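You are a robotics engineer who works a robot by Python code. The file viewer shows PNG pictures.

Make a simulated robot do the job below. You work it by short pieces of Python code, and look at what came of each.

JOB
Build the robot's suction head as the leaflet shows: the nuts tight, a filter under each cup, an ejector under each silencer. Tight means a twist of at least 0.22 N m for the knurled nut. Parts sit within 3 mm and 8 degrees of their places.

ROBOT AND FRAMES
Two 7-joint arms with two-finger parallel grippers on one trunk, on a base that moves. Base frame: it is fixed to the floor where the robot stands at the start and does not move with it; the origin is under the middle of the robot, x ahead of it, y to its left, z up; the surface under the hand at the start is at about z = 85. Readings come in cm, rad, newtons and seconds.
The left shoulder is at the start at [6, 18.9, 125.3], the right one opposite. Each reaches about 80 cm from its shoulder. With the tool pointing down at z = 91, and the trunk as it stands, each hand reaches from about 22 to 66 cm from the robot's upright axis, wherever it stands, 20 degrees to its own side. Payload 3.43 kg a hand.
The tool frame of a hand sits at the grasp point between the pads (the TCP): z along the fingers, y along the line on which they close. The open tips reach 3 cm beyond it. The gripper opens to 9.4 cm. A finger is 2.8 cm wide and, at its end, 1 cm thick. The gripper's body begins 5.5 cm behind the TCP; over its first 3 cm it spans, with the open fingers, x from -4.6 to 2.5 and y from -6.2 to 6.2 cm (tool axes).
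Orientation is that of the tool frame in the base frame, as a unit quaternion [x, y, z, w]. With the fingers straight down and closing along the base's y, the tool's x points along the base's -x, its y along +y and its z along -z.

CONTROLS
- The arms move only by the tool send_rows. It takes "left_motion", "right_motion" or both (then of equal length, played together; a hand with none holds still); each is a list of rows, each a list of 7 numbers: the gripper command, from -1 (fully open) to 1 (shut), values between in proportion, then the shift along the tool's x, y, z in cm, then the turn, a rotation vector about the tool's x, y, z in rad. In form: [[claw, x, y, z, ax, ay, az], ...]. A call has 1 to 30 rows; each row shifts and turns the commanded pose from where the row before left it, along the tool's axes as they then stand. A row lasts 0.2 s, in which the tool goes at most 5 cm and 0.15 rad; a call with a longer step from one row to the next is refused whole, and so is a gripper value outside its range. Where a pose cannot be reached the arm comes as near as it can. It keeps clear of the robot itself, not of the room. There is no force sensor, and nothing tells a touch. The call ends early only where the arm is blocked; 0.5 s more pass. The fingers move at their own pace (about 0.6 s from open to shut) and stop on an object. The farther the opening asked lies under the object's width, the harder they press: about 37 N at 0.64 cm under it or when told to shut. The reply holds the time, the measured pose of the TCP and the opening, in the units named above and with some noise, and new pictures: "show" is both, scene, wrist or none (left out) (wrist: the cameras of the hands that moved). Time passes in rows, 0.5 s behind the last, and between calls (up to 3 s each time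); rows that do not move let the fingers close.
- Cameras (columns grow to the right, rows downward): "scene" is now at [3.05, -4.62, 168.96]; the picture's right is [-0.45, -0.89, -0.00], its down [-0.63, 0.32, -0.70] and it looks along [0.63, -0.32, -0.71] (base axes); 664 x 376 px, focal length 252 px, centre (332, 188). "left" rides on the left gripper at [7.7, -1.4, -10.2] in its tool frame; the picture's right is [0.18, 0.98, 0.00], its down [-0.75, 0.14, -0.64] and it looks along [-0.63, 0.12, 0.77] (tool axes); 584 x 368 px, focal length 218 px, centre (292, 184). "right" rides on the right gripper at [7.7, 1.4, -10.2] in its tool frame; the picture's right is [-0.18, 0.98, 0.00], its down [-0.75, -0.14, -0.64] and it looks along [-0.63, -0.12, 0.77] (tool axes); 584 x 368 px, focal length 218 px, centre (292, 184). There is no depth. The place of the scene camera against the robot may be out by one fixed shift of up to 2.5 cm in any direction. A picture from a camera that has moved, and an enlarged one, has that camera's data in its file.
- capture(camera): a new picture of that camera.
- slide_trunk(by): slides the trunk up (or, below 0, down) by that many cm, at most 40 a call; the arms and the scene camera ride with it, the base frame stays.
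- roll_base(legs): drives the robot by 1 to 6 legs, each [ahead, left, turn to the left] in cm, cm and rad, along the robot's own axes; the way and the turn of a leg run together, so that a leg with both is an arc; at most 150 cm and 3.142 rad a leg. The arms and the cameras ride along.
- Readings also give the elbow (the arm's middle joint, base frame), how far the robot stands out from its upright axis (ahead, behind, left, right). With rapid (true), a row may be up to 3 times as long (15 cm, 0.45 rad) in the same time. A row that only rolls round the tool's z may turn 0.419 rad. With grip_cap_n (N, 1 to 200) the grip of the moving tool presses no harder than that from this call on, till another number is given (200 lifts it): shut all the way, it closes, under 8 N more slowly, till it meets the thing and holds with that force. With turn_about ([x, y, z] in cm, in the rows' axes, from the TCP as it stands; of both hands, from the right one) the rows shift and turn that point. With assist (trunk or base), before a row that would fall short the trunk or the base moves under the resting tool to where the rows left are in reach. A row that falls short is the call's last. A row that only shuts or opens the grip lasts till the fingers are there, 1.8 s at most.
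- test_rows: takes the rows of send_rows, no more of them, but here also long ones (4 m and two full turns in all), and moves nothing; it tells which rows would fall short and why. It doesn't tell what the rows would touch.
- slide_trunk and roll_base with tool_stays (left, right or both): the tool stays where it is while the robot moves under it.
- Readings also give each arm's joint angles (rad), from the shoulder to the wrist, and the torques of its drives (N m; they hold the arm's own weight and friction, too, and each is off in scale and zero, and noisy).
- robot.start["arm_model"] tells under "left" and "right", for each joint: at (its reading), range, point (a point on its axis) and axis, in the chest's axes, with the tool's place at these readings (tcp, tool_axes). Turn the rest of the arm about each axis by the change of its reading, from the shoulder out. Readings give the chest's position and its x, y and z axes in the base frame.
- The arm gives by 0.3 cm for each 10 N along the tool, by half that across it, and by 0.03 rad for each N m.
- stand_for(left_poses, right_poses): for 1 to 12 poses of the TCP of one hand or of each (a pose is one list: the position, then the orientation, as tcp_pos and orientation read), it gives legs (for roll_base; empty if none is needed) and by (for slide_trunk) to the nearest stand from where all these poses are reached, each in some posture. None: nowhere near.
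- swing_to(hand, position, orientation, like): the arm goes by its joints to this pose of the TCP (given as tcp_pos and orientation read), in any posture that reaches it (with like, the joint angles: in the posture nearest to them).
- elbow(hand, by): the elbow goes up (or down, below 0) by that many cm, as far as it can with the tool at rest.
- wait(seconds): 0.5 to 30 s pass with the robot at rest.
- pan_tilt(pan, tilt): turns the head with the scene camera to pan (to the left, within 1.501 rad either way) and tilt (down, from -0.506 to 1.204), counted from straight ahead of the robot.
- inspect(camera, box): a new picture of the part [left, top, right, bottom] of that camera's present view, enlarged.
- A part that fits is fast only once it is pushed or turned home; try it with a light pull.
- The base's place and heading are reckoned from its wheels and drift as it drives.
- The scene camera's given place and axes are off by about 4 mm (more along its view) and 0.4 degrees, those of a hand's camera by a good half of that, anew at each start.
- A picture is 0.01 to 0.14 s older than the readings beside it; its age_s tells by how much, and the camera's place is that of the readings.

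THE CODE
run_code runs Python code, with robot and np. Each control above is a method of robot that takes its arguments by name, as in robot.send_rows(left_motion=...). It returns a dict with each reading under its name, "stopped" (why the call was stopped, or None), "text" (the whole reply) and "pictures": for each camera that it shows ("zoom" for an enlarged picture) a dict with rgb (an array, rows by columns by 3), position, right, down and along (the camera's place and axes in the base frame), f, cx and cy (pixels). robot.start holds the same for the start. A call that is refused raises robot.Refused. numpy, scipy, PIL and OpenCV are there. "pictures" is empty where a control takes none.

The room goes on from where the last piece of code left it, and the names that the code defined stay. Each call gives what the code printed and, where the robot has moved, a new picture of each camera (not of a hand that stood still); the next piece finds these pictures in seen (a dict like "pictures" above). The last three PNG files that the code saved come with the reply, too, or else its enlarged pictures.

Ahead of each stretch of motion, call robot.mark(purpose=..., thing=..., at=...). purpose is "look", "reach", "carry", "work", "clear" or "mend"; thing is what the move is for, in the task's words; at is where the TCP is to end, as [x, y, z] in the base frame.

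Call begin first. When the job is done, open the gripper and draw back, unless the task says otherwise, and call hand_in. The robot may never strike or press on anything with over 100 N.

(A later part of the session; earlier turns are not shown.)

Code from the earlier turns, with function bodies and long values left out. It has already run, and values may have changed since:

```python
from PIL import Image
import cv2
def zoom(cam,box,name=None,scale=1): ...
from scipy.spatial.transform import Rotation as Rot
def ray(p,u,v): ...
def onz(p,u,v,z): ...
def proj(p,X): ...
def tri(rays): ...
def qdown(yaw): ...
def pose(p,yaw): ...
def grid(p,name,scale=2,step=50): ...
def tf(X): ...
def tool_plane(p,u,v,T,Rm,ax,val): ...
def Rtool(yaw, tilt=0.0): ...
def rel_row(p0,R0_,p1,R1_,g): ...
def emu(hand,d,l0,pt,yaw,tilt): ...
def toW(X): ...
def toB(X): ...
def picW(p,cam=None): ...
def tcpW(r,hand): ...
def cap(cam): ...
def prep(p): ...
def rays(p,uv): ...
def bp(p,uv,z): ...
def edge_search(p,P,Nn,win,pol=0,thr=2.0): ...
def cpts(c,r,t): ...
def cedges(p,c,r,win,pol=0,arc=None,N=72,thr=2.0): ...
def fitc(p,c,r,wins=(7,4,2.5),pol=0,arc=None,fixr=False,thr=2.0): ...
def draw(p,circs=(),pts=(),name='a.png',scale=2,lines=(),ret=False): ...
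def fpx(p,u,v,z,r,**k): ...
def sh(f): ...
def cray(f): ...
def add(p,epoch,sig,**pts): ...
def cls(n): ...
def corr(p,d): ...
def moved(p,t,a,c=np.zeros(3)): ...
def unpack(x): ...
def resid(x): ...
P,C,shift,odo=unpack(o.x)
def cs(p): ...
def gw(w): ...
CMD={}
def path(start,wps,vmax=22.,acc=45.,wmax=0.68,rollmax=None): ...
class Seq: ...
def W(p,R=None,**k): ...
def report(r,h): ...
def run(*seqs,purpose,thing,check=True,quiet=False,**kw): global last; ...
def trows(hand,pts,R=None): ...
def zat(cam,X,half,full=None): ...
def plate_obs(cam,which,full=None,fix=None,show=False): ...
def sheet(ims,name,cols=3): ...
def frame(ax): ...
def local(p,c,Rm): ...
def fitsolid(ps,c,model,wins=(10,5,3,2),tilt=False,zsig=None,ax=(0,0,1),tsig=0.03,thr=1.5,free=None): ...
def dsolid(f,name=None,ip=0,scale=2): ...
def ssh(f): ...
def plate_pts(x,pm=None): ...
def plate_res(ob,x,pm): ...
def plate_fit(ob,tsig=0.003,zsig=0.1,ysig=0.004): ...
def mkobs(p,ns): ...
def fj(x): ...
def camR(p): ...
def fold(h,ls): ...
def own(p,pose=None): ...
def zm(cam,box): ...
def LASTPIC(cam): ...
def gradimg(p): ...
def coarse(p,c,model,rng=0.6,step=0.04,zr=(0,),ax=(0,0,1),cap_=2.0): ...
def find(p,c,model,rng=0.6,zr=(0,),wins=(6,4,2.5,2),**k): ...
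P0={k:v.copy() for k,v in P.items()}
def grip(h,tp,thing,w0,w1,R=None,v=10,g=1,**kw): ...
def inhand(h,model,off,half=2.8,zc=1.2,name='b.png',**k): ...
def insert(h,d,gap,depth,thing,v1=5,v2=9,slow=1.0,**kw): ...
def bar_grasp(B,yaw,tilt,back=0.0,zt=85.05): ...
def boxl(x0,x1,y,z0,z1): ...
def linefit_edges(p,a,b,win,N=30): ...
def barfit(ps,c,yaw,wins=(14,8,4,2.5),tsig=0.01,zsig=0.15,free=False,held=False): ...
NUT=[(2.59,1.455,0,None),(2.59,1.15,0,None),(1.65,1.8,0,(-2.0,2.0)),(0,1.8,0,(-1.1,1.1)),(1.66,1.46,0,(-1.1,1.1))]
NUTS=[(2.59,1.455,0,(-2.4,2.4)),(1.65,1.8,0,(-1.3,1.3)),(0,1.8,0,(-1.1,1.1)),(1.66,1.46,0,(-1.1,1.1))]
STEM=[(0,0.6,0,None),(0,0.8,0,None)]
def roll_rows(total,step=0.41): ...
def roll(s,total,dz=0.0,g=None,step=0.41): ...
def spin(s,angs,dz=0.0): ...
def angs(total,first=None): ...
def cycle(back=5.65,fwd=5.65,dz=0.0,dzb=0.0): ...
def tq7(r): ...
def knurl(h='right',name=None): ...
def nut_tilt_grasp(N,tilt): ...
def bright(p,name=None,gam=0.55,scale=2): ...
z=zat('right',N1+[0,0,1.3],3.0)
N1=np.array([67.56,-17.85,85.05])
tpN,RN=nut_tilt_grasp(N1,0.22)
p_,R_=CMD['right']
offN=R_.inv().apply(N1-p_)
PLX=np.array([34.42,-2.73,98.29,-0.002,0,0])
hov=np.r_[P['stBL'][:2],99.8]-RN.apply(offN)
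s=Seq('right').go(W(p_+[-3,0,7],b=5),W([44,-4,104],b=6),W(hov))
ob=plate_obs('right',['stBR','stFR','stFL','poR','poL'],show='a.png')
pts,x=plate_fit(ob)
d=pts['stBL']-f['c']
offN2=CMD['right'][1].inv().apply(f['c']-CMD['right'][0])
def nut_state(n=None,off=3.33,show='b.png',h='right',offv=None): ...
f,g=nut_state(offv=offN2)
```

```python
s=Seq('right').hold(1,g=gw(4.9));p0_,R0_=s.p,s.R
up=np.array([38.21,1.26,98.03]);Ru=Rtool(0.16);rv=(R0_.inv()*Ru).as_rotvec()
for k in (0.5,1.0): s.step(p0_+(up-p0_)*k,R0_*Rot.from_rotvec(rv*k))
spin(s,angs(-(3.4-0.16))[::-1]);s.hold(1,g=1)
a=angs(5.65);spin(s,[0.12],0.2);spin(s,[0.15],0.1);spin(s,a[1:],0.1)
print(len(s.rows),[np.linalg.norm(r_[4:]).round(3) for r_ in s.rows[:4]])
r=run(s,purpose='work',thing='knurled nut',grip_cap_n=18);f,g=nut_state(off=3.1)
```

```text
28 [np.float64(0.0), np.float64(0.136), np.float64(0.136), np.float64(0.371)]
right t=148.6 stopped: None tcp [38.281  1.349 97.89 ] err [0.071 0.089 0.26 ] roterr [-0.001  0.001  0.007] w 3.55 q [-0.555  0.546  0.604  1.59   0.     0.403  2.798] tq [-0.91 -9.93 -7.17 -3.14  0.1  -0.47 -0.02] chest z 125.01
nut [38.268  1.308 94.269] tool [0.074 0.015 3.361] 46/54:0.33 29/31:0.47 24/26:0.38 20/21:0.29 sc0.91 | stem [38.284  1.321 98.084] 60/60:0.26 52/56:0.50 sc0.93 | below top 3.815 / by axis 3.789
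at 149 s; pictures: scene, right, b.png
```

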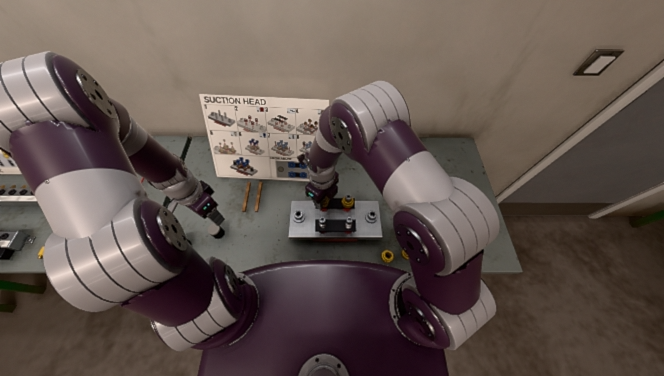

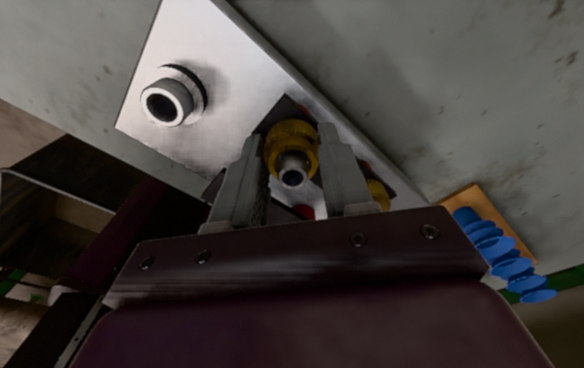

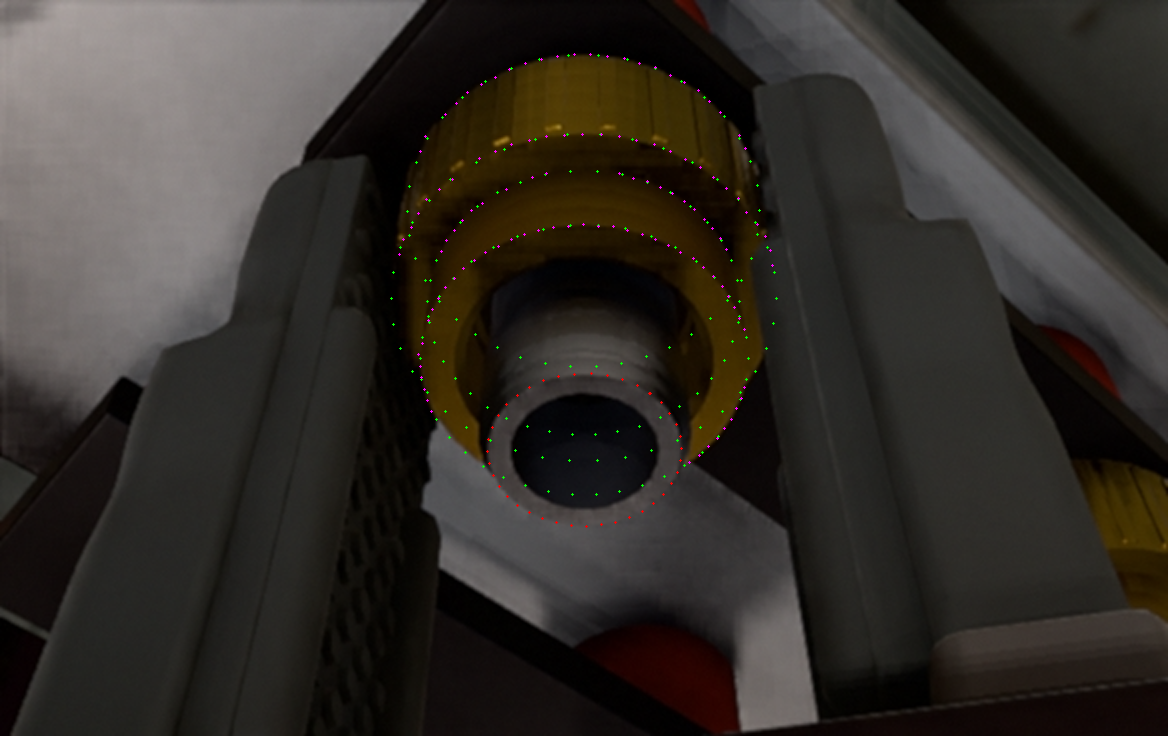

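```python
def rundown(first_dzb):
    prev=None
    for i in range(4):
        r=cycle(dzb=first_dzb if i==0 else 0.0,dz=0.135);f,g=nut_state(off=3.35)
        if abs(tq7(r))>0.2: print('torque early');break
rundown(-0.22)
```

```text
right t=156.0 stopped: None tcp [38.276  1.278 97.75 ] err [0.066 0.018 0.035] roterr [-0.004  0.001  0.005] w 3.55 q [-0.557  0.546  0.611  1.585 -0.002  0.403  2.801] tq [ -0.74 -11.26  -8.87  -3.49   0.15  -0.37   0.11] chest z 125.0
nut [38.258  1.297 94.343] tool [0.059 0.014 3.372] 49/56:0.44 23/27:0.41 24/25:0.43 24/26:0.31 sc0.91 | stem [38.275  1.311 98.293] 60/60:0.19 46/49:0.61 sc0.90 | below top 3.950 / by axis 3.923
right t=163.7 stopped: None tcp [38.244  1.238 97.55 ] err [ 0.034 -0.022 -0.03 ] roterr [ 0.001 -0.001  0.001] w 3.55 q [-0.555  0.541  0.623  1.581  0.     0.393  2.801] tq [  0.82 -12.05  -8.77  -3.04   0.16   0.03  -0.07] chest z 124.96
nut [38.253  1.292 94.218] tool [0.052 0.013 3.362] 48/54:0.38 25/26:0.49 24/26:0.40 23/23:0.44 sc0.90 | stem [38.295  1.328 98.337] 60/60:0.21 47/53:0.53 sc0.91 | below top 4.119 / by axis 4.051
right t=171.3 stopped: None tcp [38.216  1.24  97.45 ] err [ 0.006 -0.02   0.005] roterr [-0.001  0.001 -0.001] w 3.55 q [-0.559  0.545  0.625  1.576 -0.009  0.394  2.815] tq [ -1.23 -12.91  -9.17  -2.92   0.21  -0.2    0.04] chest z 124.91
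nut [38.261  1.294 94.08 ] tool [0.059 0.018 3.365] 45/52:0.35 25/29:0.54 23/25:0.50 22/23:0.42 sc0.89 | stem [38.293  1.318 98.319] 60/60:0.21 48/52:0.50 sc0.92 | below top 4.240 / by axis 4.192
right t=179.1 stopped: None tcp [38.296  1.362 97.22 ] err [ 0.086  0.102 -0.09 ] roterr [ 0.    -0.003  0.003] w 3.57 q [-0.557  0.545  0.632  1.571  0.     0.391  2.803] tq [ -0.66 -11.96  -8.02  -2.03   0.48   0.41   0.15] chest z 124.91
nut [38.183  1.202 93.97 ] tool [-0.062  0.015  3.34 ] 52/53:0.46 23/24:0.55 24/25:0.55 24/25:0.44 sc0.90 | stem [38.23   1.246 98.314] 60/60:0.20 49/52:0.50 sc0.90 | below top 4.345 / by axis 4.269
at 179 s; pictures: scene, right, b.png
```

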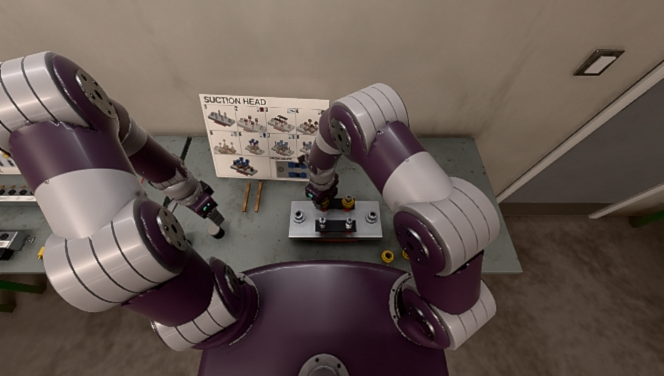

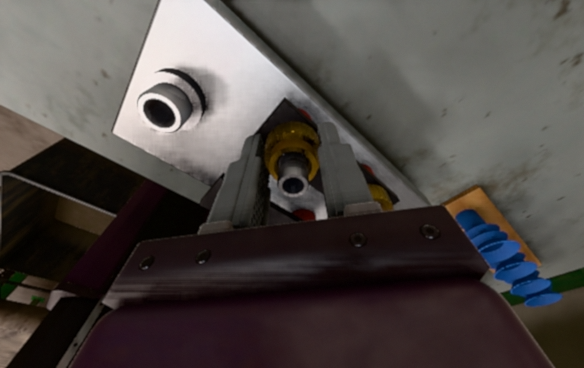

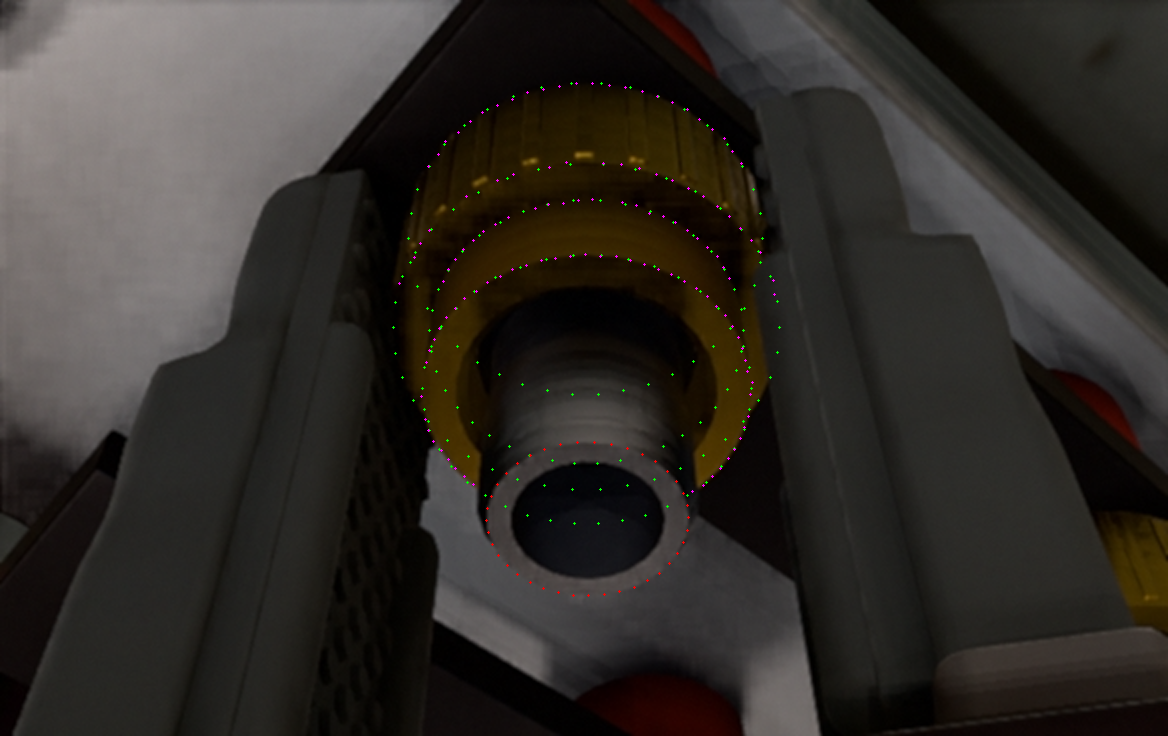

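```python
def snug(a):
    k0=knurl();s=Seq('right').hold(1,g=1);spin(s,[a/2,a/2])
    r=run(s,purpose='work',thing='knurled nut',grip_cap_n=36)
    k1=knurl();sheet([bright(k0,scale=1),bright(k1,scale=1)],'a.png',cols=1);return r
r=snug(0.08)
```

```text
right t=180.0 stopped: None tcp [38.309  1.254 97.31 ] err [ 0.099 -0.006  0.   ] roterr [-0.002 -0.004  0.011] w 3.52 q [-0.559  0.543  0.634  1.573 -0.007  0.389  2.883] tq [ -0.34 -12.45  -7.73  -2.17   0.39   0.25   0.3 ] chest z 124.91
at 180 s; pictures: scene, right, a.png
```

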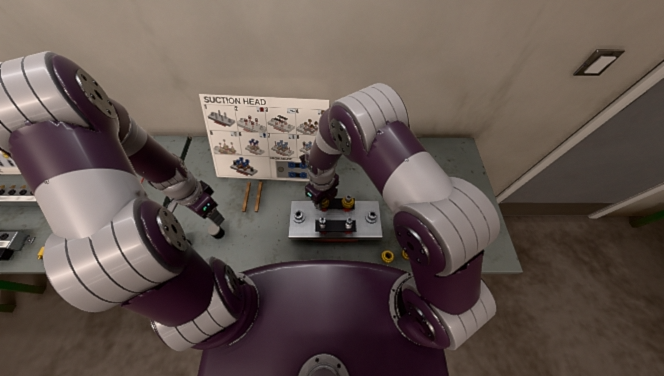

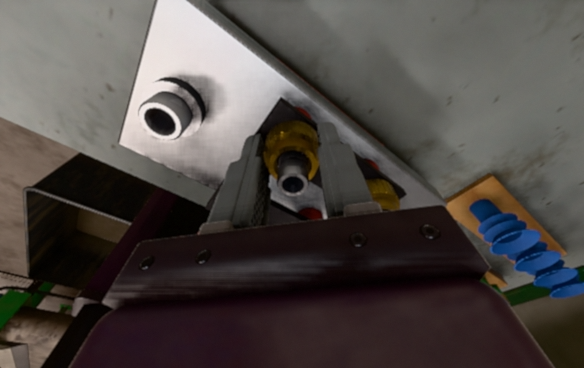

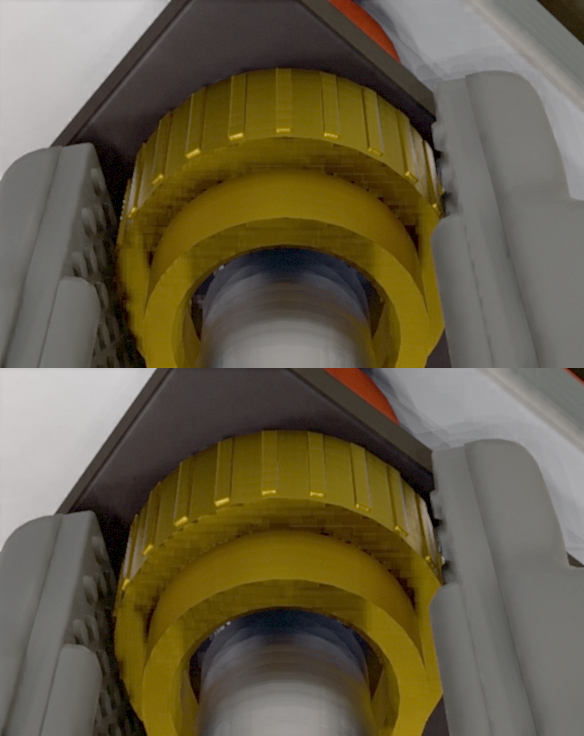

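```python
s=Seq('right').hold(1,g=gw(4.4));spin(s,[-0.22,-0.19]);s.hold(1);s.hold(1,g=1)
r=run(s,purpose='work',thing='knurled nut')
r=snug(0.08)
```

```text
right t=182.5 stopped: None tcp [38.202  1.333 97.27 ] err [-0.008  0.073 -0.04 ] roterr [ 0.004 -0.001  0.002] w 3.38 q [-0.555  0.546  0.632  1.571  0.003  0.387  2.47 ] tq [  0.2  -12.21  -8.66  -2.83  -0.04  -0.04   0.01] chest z 124.91
right t=183.4 stopped: None tcp [38.209  1.34  97.28 ] err [-0.001  0.08  -0.03 ] roterr [-0.001 -0.002  0.022] w 3.38 q [-0.557  0.548  0.632  1.569  0.     0.393  2.532] tq [  0.8  -11.68  -8.98  -3.25   0.52   0.15   0.67] chest z 124.91
at 183 s; pictures: scene, right, a.png
```

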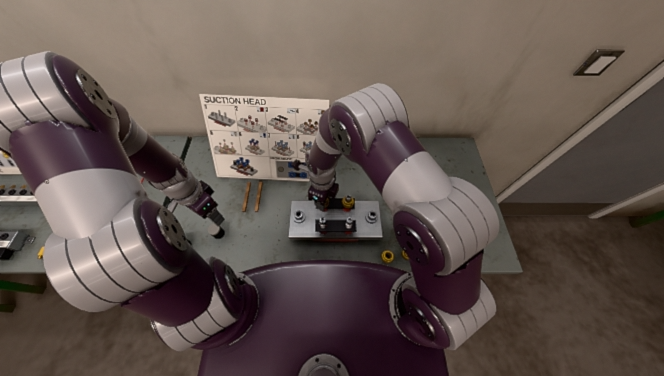

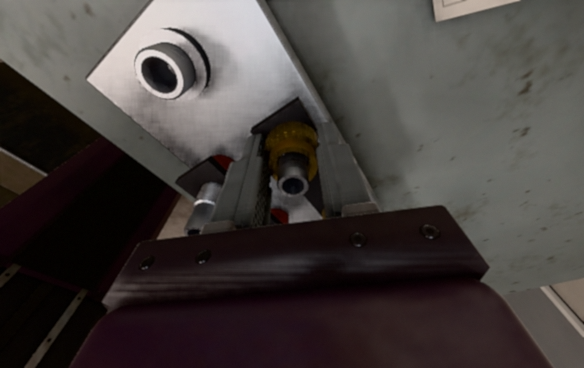

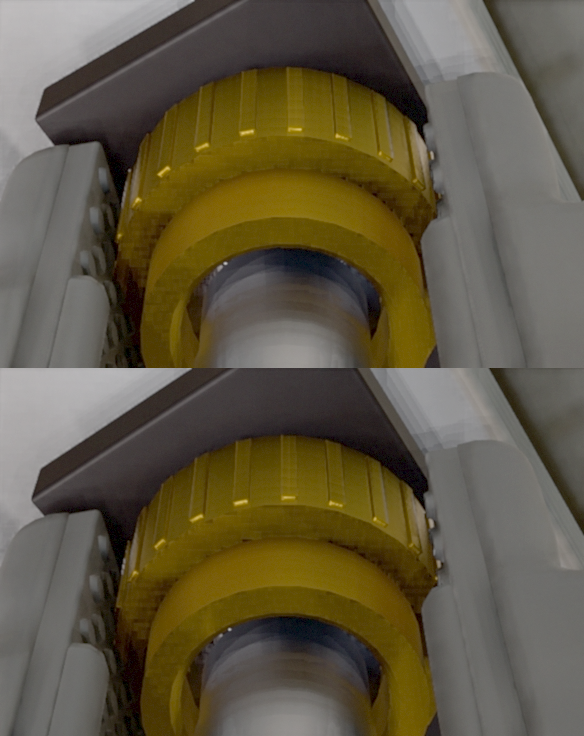

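```python
def yaw_of(h):
    x=CMD[h][1].apply([-1,0,0]);return np.arctan2(x[1],x[0])
run(Seq('right').hold(1,g=gw(5.2)),purpose='clear',thing='knurled nut',quiet=True,grip_cap_n=200)
p_,R_=CMD['right'];y0=yaw_of('right');print(y0)
N3=np.r_[P0['nut3'][:2]+[0.22,0.2],85.05];N4=np.r_[P0['nut4'][:2]+[0.22,0.2],85.05]
s=Seq('right').go(W([p_[0],p_[1],104],Rtool(y0+0.9),b=2.0),W([29,-15.5,103.5],Rtool(1.3),b=5),W(np.r_[N3[:2],97.5],Rtool(2.1),b=3),W(np.r_[N3[:2],92],Rtool(2.2),v=14),wmax=1.7)
print(s.test(),np.abs(np.array(s.rows)[:,6]).max())
r=run(s,purpose='reach',thing='knurled nut',rapid=True)
z=zat('right',N3+[0,0,1.3],3.0);f=find(z,N3,NUT,zr=(-0.2,0,0.2));print(ssh(f));dsolid(f,'b.png')
```

```text
-2.0000000000000027
(17, 'every row is in reach') 0.32035237208304623
right t=187.6 stopped: None tcp [ 23.093 -19.288  91.9  ] err [ 0.142  0.11  -0.1  ] roterr [ 0.002 -0.002  0.   ] w 5.17 q [ 0.037  0.33   1.068  2.032 -0.012 -0.291 -2.227] tq [ 0.14 -6.91 -4.84  0.03  0.03  0.09 -0.03] chest z 124.95
[ 22.876 -19.622  85.06 ] axis [ 0. -0.  1.] 54/56:0.62 47/51:0.61 38/47:0.65 26/26:0.43 19/22:0.34 sc0.87
at 188 s; pictures: scene, right, b.png
```

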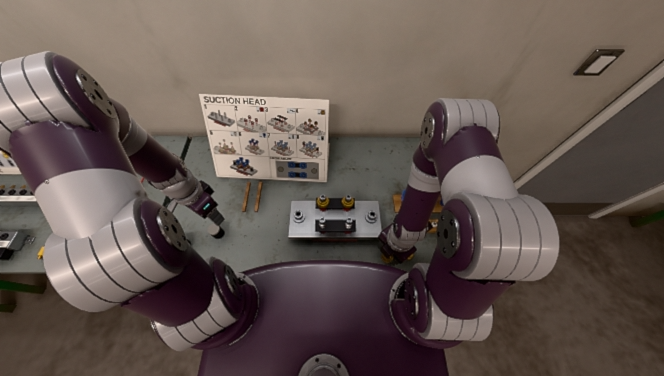

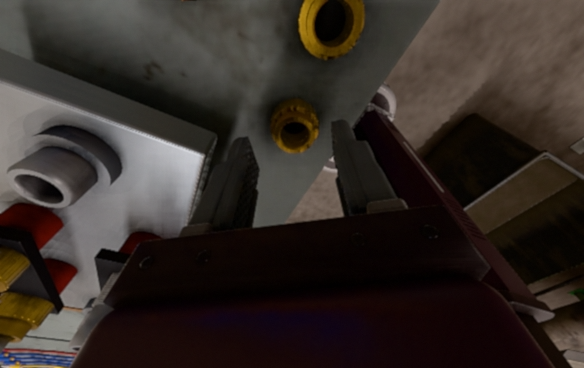

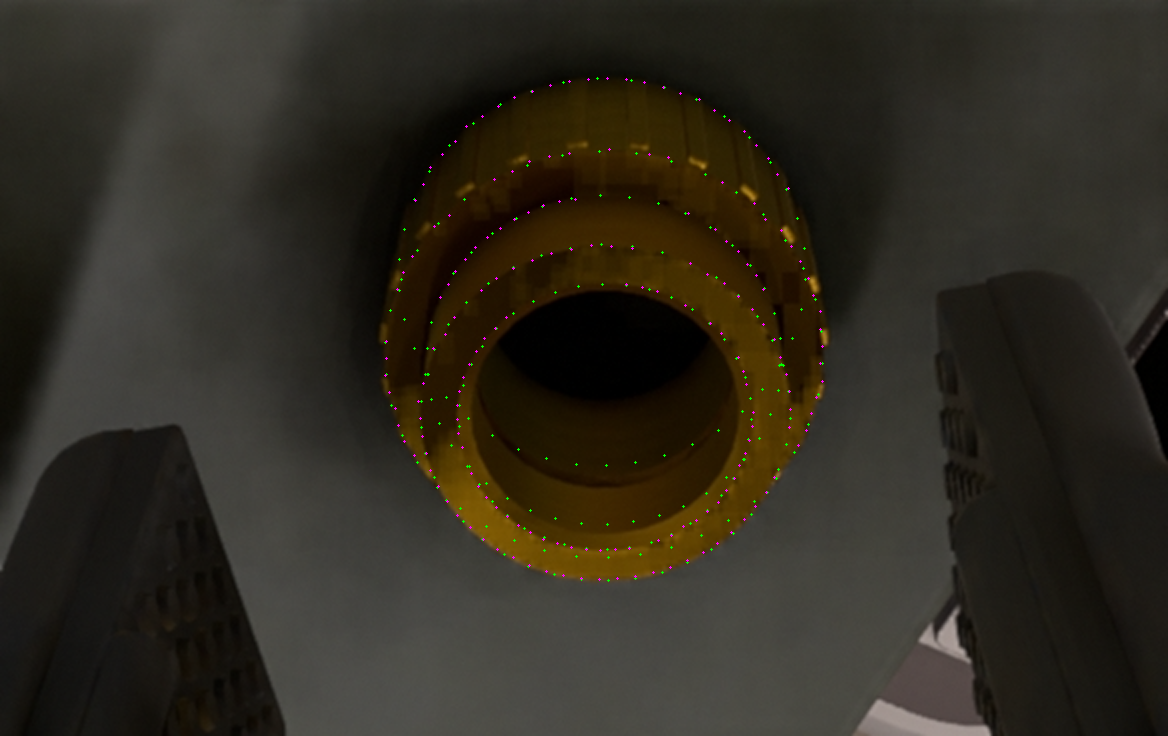

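```python
grip('right',[f['c'][0]+0.03,f['c'][1]+0.05,88.42],'knurled nut',3.2,3.9,grip_cap_n=18)
p_,R_=CMD['right']
s=Seq('right').go(W([p_[0]+0.3,p_[1],99],Rtool(2.45),b=5),W([27.5,-11,104],Rtool(3.1),b=4),W(np.r_[P['stFL'][:2],103.1],Rtool(3.53)))
r=run(s,purpose='carry',thing='knurled nut')
ob=plate_obs('right',['stBL','stFR','stBR','poL'],show='a.png');pts,x=plate_fit(ob)
f=inhand('right',NUT,[0,0,3.36],half=3.0,tilt=True,tsig=0.01);print(pts['stFL']-f['c'])
```

```text
right t=190.1 stopped: None tcp [ 23.082 -19.614  88.34 ] err [ 0.177 -0.042 -0.08 ] roterr [0. 0. 0.] w 3.44 q [ 0.049  0.463  1.124  1.902 -0.002 -0.347 -2.248] tq [ 0.06 -7.38 -4.28  0.26 -0.05  0.08  0.  ] chest z 124.95
right t=193.0 stopped: None tcp [ 30.613   1.311 103.23 ] err [-0.015  0.034  0.13 ] roterr [-0.    -0.     0.002] w 3.44 q [-0.684  0.464  0.344  2.058  0.002  0.274 -2.85 ] tq [  0.34 -10.25  -7.25  -2.6    0.06  -0.09  -0.04] chest z 125.99
stBL 17 [38.309  1.198 98.29 ] r=0.609 rms=0.15 n=41 | [38.311  1.192 98.29 ] r=0.802 rms=0.17 n=40
stFR 40 [30.696 -6.745 98.29 ] r=0.605 rms=0.14 n=72 | [30.697 -6.743 98.29 ] r=0.796 rms=0.21 n=71
stBR 38 [38.272 -6.778 98.29 ] r=0.607 rms=0.18 n=72 | [38.27  -6.778 98.29 ] r=0.794 rms=0.17 n=70
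poL 40 [34.557  8.992 93.89 ] r=0.964 rms=0.09 n=72 | [34.557  8.988 93.89 ] r=1.249 rms=0.11 n=72
plate [34.489 -2.794 98.241] [-4.524  0.03  -0.798] mrad rms 0.48
held [30.583  1.249 99.787] axis [ 0.003 -0.001  1.   ] 50/57:0.43 48/58:0.51 26/30:0.67 21/23:0.78 24/26:0.33 sc0.87 tool [-0.052  0.009  3.313]
[ 0.124 -0.026 -1.548]
at 193 s; pictures: scene, right, a.png, b.png
```

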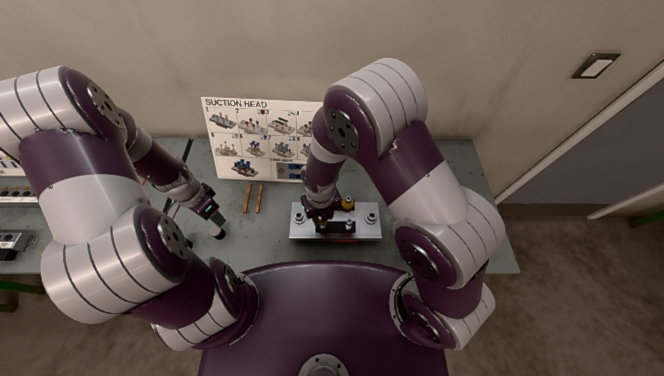

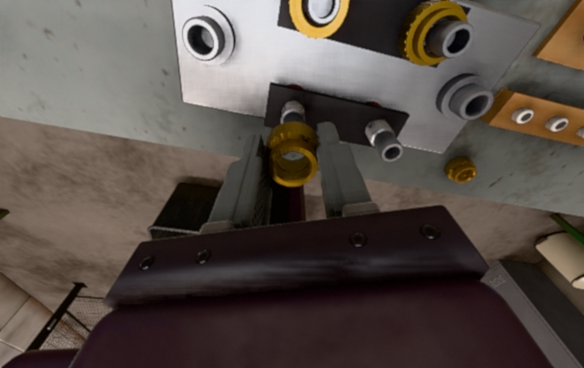

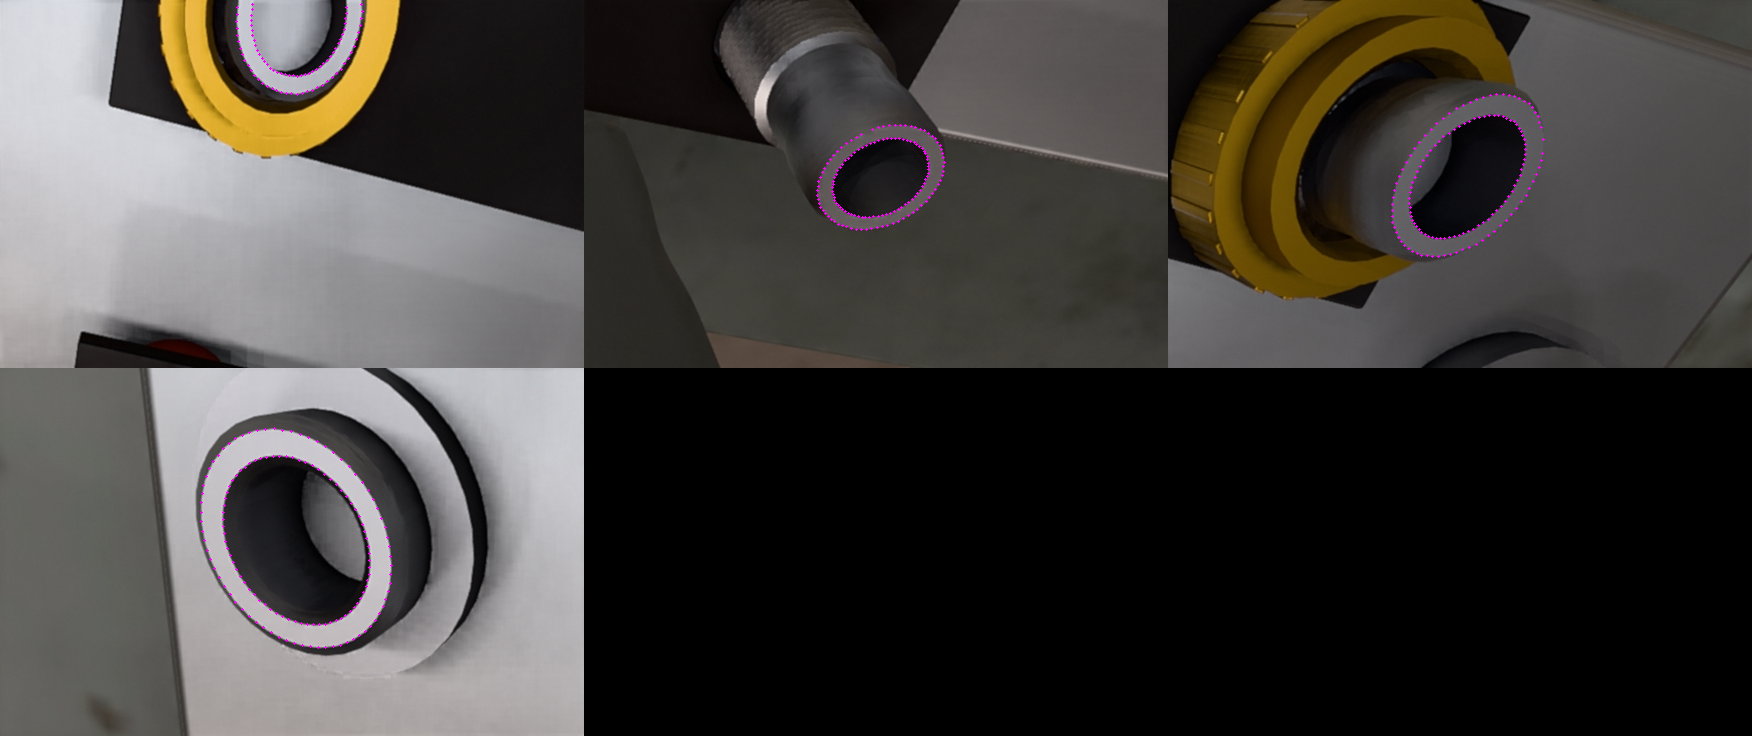

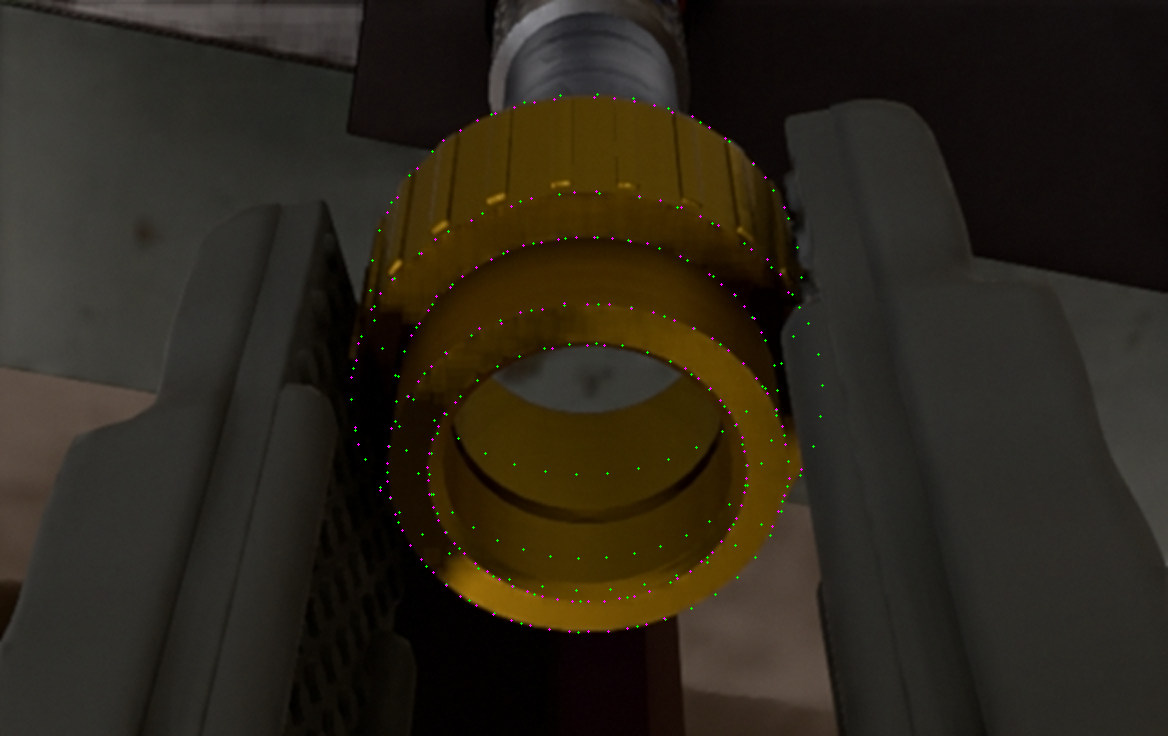

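```python
d=pts['stFL']-f['c']
r=insert('right',d*0.65,1.55,5.48,'knurled nut',v1=4,v2=4)
f,g=nut_state()
assert 3.5<f['below']<3.85
r=run(spin(Seq('right'),angs(5.65),0.08),purpose='work',thing='knurled nut');f,g=nut_state()
```

```text
right t=194.9 stopped: None tcp [30.799  1.34  97.81 ] err [0.09  0.079 0.19 ] roterr [-0.    -0.     0.002] w 3.4 q [-0.679  0.583  0.403  1.986  0.003  0.169 -2.857] tq [-0.28 -8.39 -5.27 -1.66  0.01 -0.03 -0.01] chest z 125.28
nut [30.551  1.181 94.258] tool [-0.175  0.014  3.362] 48/53:0.64 22/24:0.63 23/24:0.32 24/26:0.34 sc0.86 | stem [30.604  1.196 98.003] 60/60:0.23 50/56:0.58 sc0.98 | below top 3.745 / by axis 3.678
right t=198.2 stopped: None tcp [30.736  1.444 97.7  ] err [0.027 0.183 0.16 ] roterr [0.003 0.    0.008] w 3.4 q [-0.681  0.562  0.45   1.958  0.016  0.171  2.779] tq [ 0.54 -9.01 -4.92 -0.96  0.03  0.15  0.04] chest z 125.25
nut [30.65   1.143 94.269] tool [-0.131  0.011  3.271] 53/55:0.50 23/26:0.45 24/26:0.33 22/24:0.31 sc0.92 | stem [30.741  1.252 98.238] 60/60:0.31 18/59:0.88 sc0.96 | below top 3.969 / by axis 3.796
at 198 s; pictures: scene, right, b.png
```

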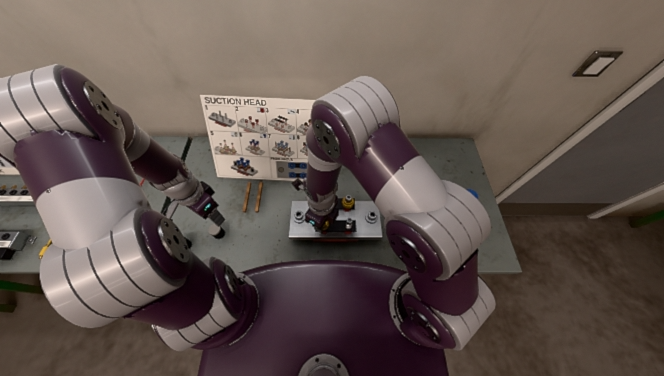

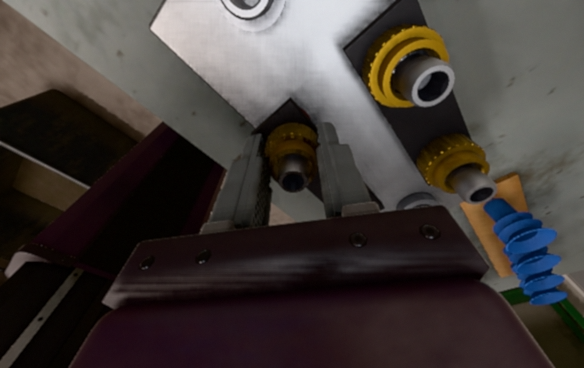

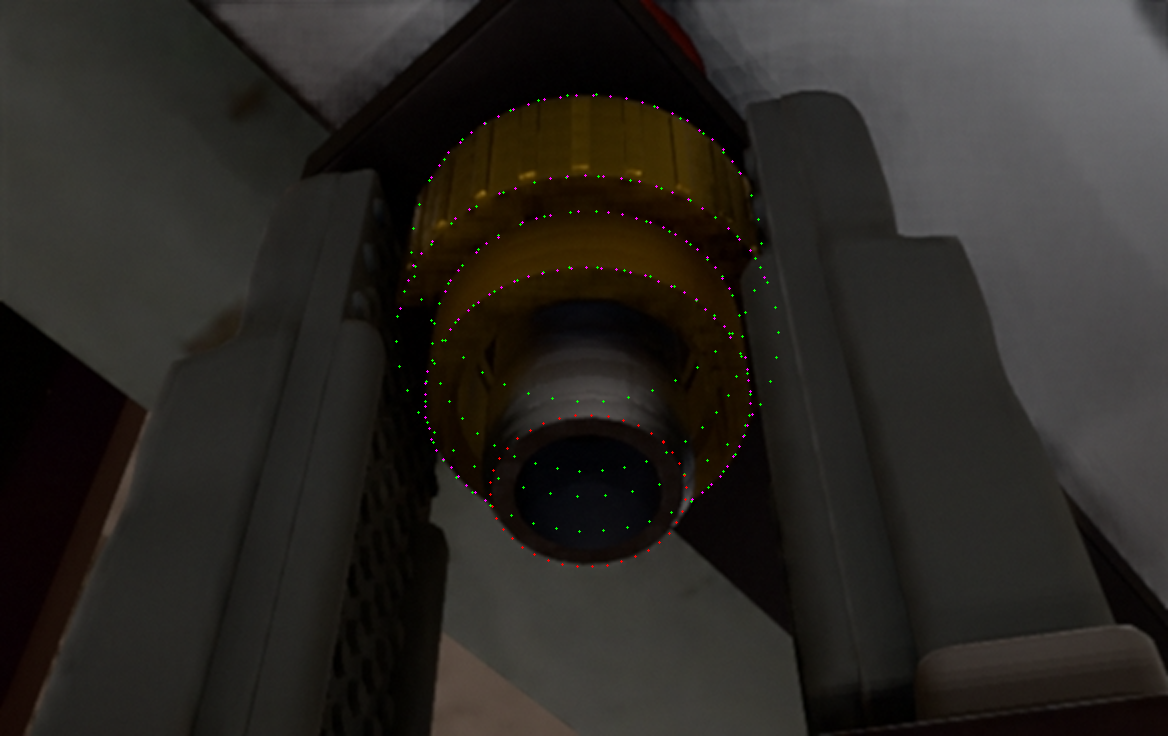

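```python
for i in range(3):
    r=cycle(dzb=-0.3 if i==0 else 0.0,dz=0.135);f,g=nut_state(off=3.35)
    if abs(tq7(r))>0.2: print('torque early');break
```

```text
right t=205.9 stopped: None tcp [30.709  1.368 97.48 ] err [ 0.     0.107 -0.225] roterr [ 0.001  0.002 -0.002] w 3.4 q [-0.681  0.56   0.511  1.908  0.014  0.162  2.787] tq [  0.85 -12.06  -8.19  -2.82   0.03  -0.44  -0.02] chest z 126.17
nut [30.682  1.198 94.487] tool [-0.068  0.01   3.218] 53/55:0.50 22/27:0.45 24/26:0.42 23/24:0.43 sc0.92 | stem [30.755  1.291 98.559] 60/60:0.38 23/58:0.93 sc0.96 | below top 4.072 / by axis 3.930
right t=213.5 stopped: None tcp [30.769  1.406 97.35 ] err [ 0.06   0.145 -0.22 ] roterr [0.003 0.    0.002] w 3.4 q [-0.679  0.536  0.592  1.85   0.021  0.162  2.777] tq [  1.61 -11.23  -6.94  -1.61  -0.18  -0.17   0.1 ] chest z 126.75
nut [30.658  1.163 94.359] tool [-0.11   0.008  3.211] 50/53:0.43 26/28:0.35 24/26:0.47 24/24:0.36 sc0.91 | stem [30.734  1.26  98.57 ] 59/60:0.40 25/58:0.88 sc0.97 | below top 4.212 / by axis 4.067
right t=221.2 stopped: None tcp [30.734  1.415 97.29 ] err [ 0.025  0.155 -0.145] roterr [0.003 0.    0.002] w 3.4 q [-0.681  0.518  0.627  1.827  0.012  0.169  2.786] tq [  1.62 -10.12  -6.9   -2.11  -0.25  -0.06   0.11] chest z 126.75
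nut [30.662  1.167 94.162] tool [-0.104  0.009  3.273] 50/53:0.41 26/26:0.52 25/26:0.45 24/24:0.30 sc0.92 | stem [30.754  1.276 98.531] 60/60:0.30 18/57:0.85 sc0.96 | below top 4.369 / by axis 4.202
at 221 s; pictures: scene, right, b.png
```

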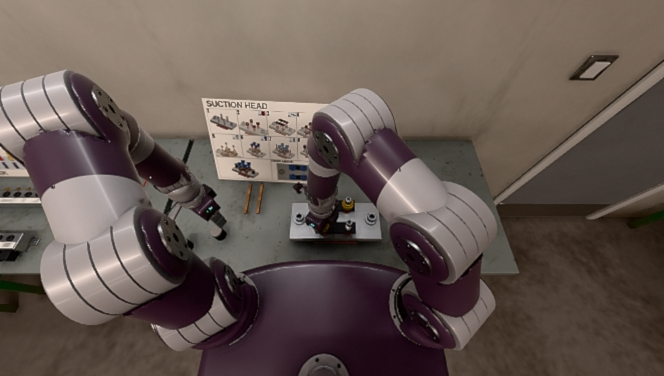

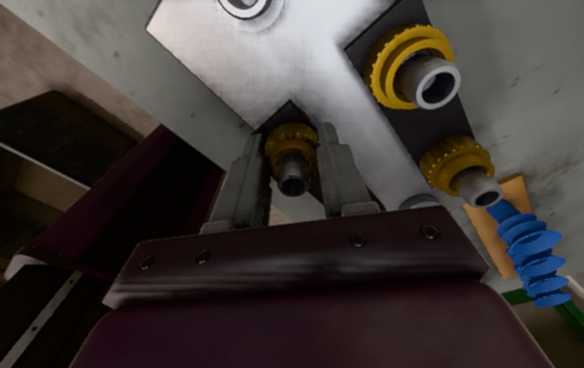

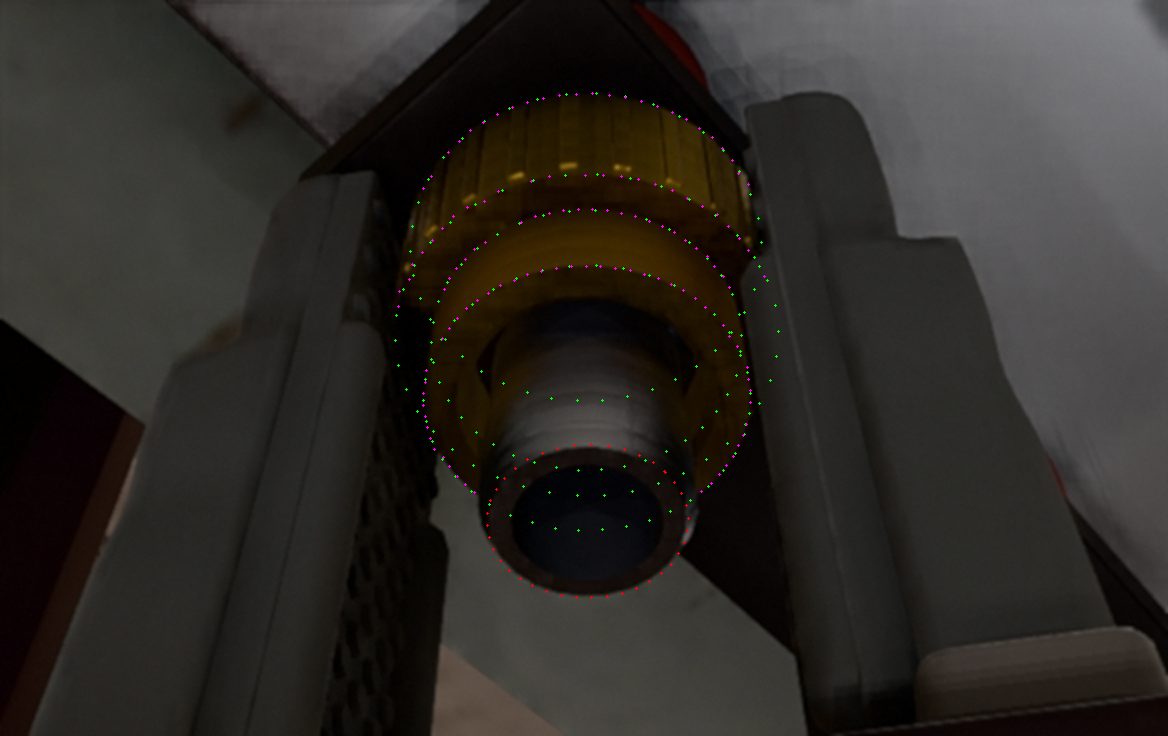

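```python
r=cycle(fwd=5.25,dzb=-0.08,dz=0.11);f,g=nut_state(off=3.35)
```

```text
right t=228.6 stopped: None tcp [30.618  1.382 97.31 ] err [-0.091  0.121 -0.095] roterr [-0.001  0.003  0.012] w 3.55 q [-0.682  0.524  0.627  1.822  0.005  0.171  2.384] tq [  0.77 -11.68  -8.46  -3.14   0.17  -0.46   0.41] chest z 126.82
nut [30.712  1.214 94.078] tool [-0.045  0.01   3.327] 52/55:0.47 23/25:0.47 23/24:0.51 23/24:0.48 sc0.89 | stem [30.741  1.319 98.481] 60/60:0.38 32/58:0.58 sc0.95 | below top 4.403 / by axis 4.276
at 229 s; pictures: scene, right, b.png
```

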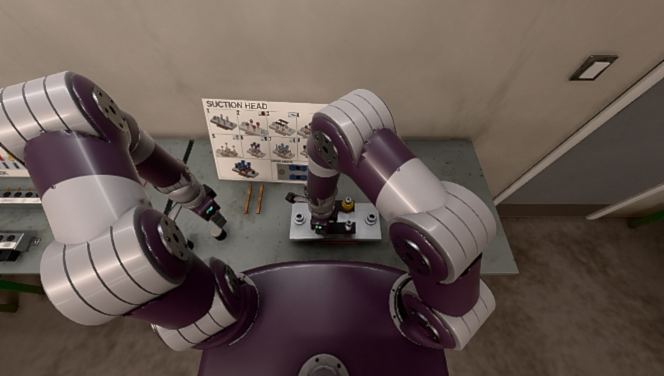

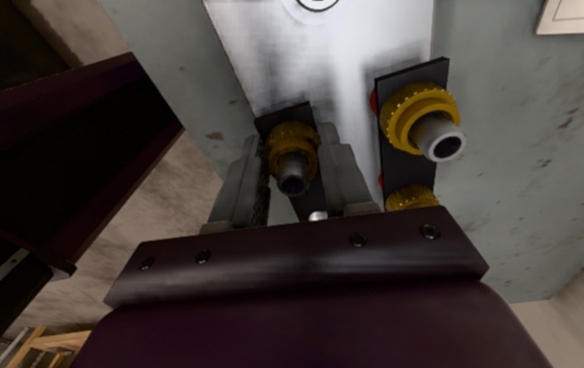

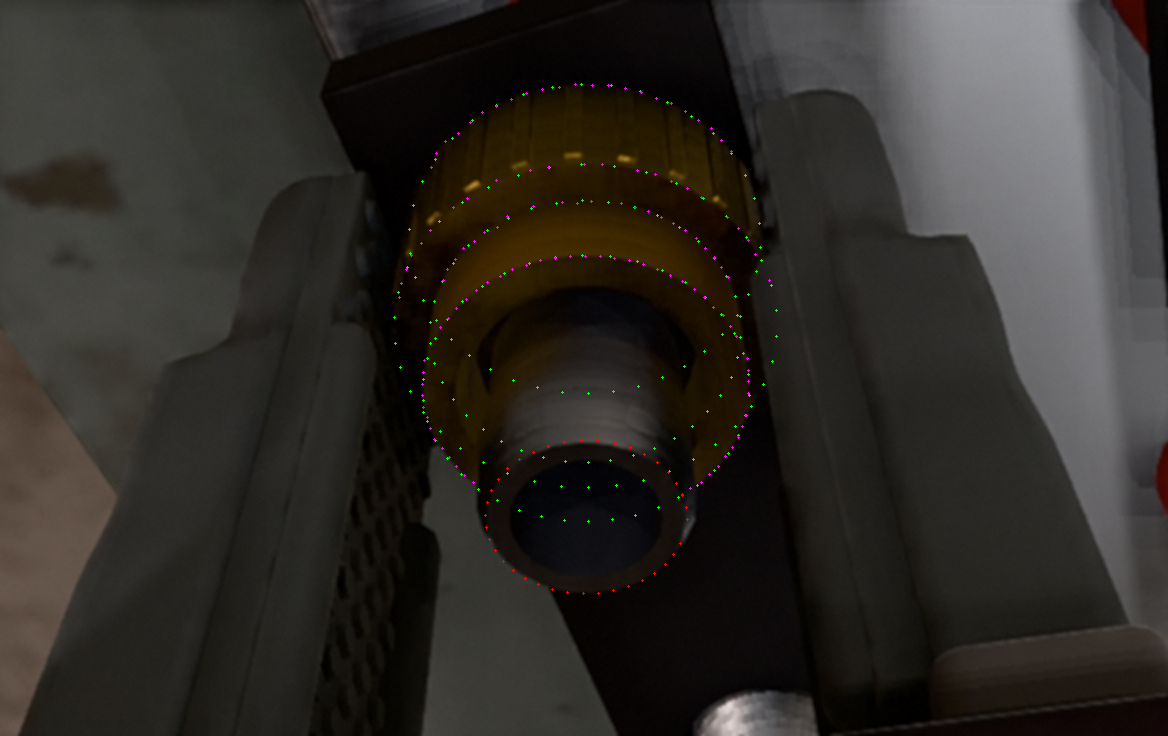

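```python
r=snug(0.04)
```

```text
right t=229.5 stopped: None tcp [30.617  1.368 97.32 ] err [-0.092  0.107 -0.085] roterr [0.003 0.001 0.018] w 3.51 q [-0.679  0.522  0.628  1.826  0.026  0.164  2.395] tq [  1.24 -11.92  -8.76  -3.23   0.28  -0.34   0.52] chest z 126.82
at 230 s; pictures: scene, a.png
```

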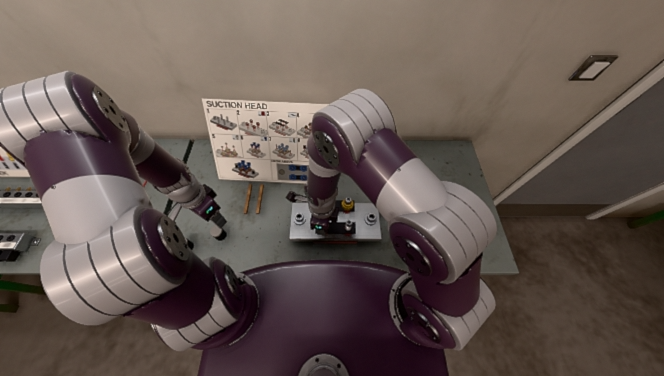

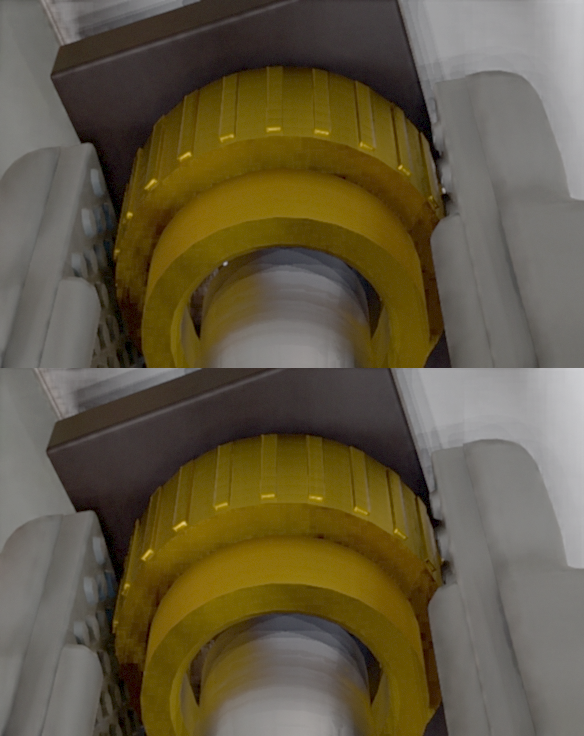

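```python
run(Seq('right').hold(1,g=gw(5.2)),purpose='clear',thing='knurled nut',quiet=True,grip_cap_n=200)
p_,R_=CMD['right'];y0=yaw_of('right');print(y0)
s=Seq('right').go(W([p_[0]+0.1,p_[1],104],Rtool(y0+0.9),b=2.0),W([29,-19,103.5],Rtool(1.4),b=5),W(np.r_[N4[:2],97.5],Rtool(2.1),b=3),W(np.r_[N4[:2],92],Rtool(2.2),v=14),wmax=1.7)
r=run(s,purpose='reach',thing='knurled nut',rapid=True)
z=zat('right',N4+[0,0,1.3],3.0);f=find(z,N4,NUT,zr=(-0.2,0,0.2));print(ssh(f));dsolid(f,'b.png')
```

```text
-1.7600000000000011
right t=234.5 stopped: None tcp [ 23.984 -26.078  91.85 ] err [ 0.1   -0.028 -0.15 ] roterr [ 0.004 -0.002  0.   ] w 5.19 q [ 0.389  0.49   0.939  2.    -0.012 -0.291 -2.576] tq [-0.06 -8.64 -5.11  0.1  -0.01  0.06 -0.01] chest z 126.61
[ 23.837 -26.254  85.097] axis [0. 0. 1.] 52/59:0.55 42/45:0.57 38/41:0.57 25/26:0.53 21/24:0.54 sc0.85
at 235 s; pictures: scene, right, b.png
```

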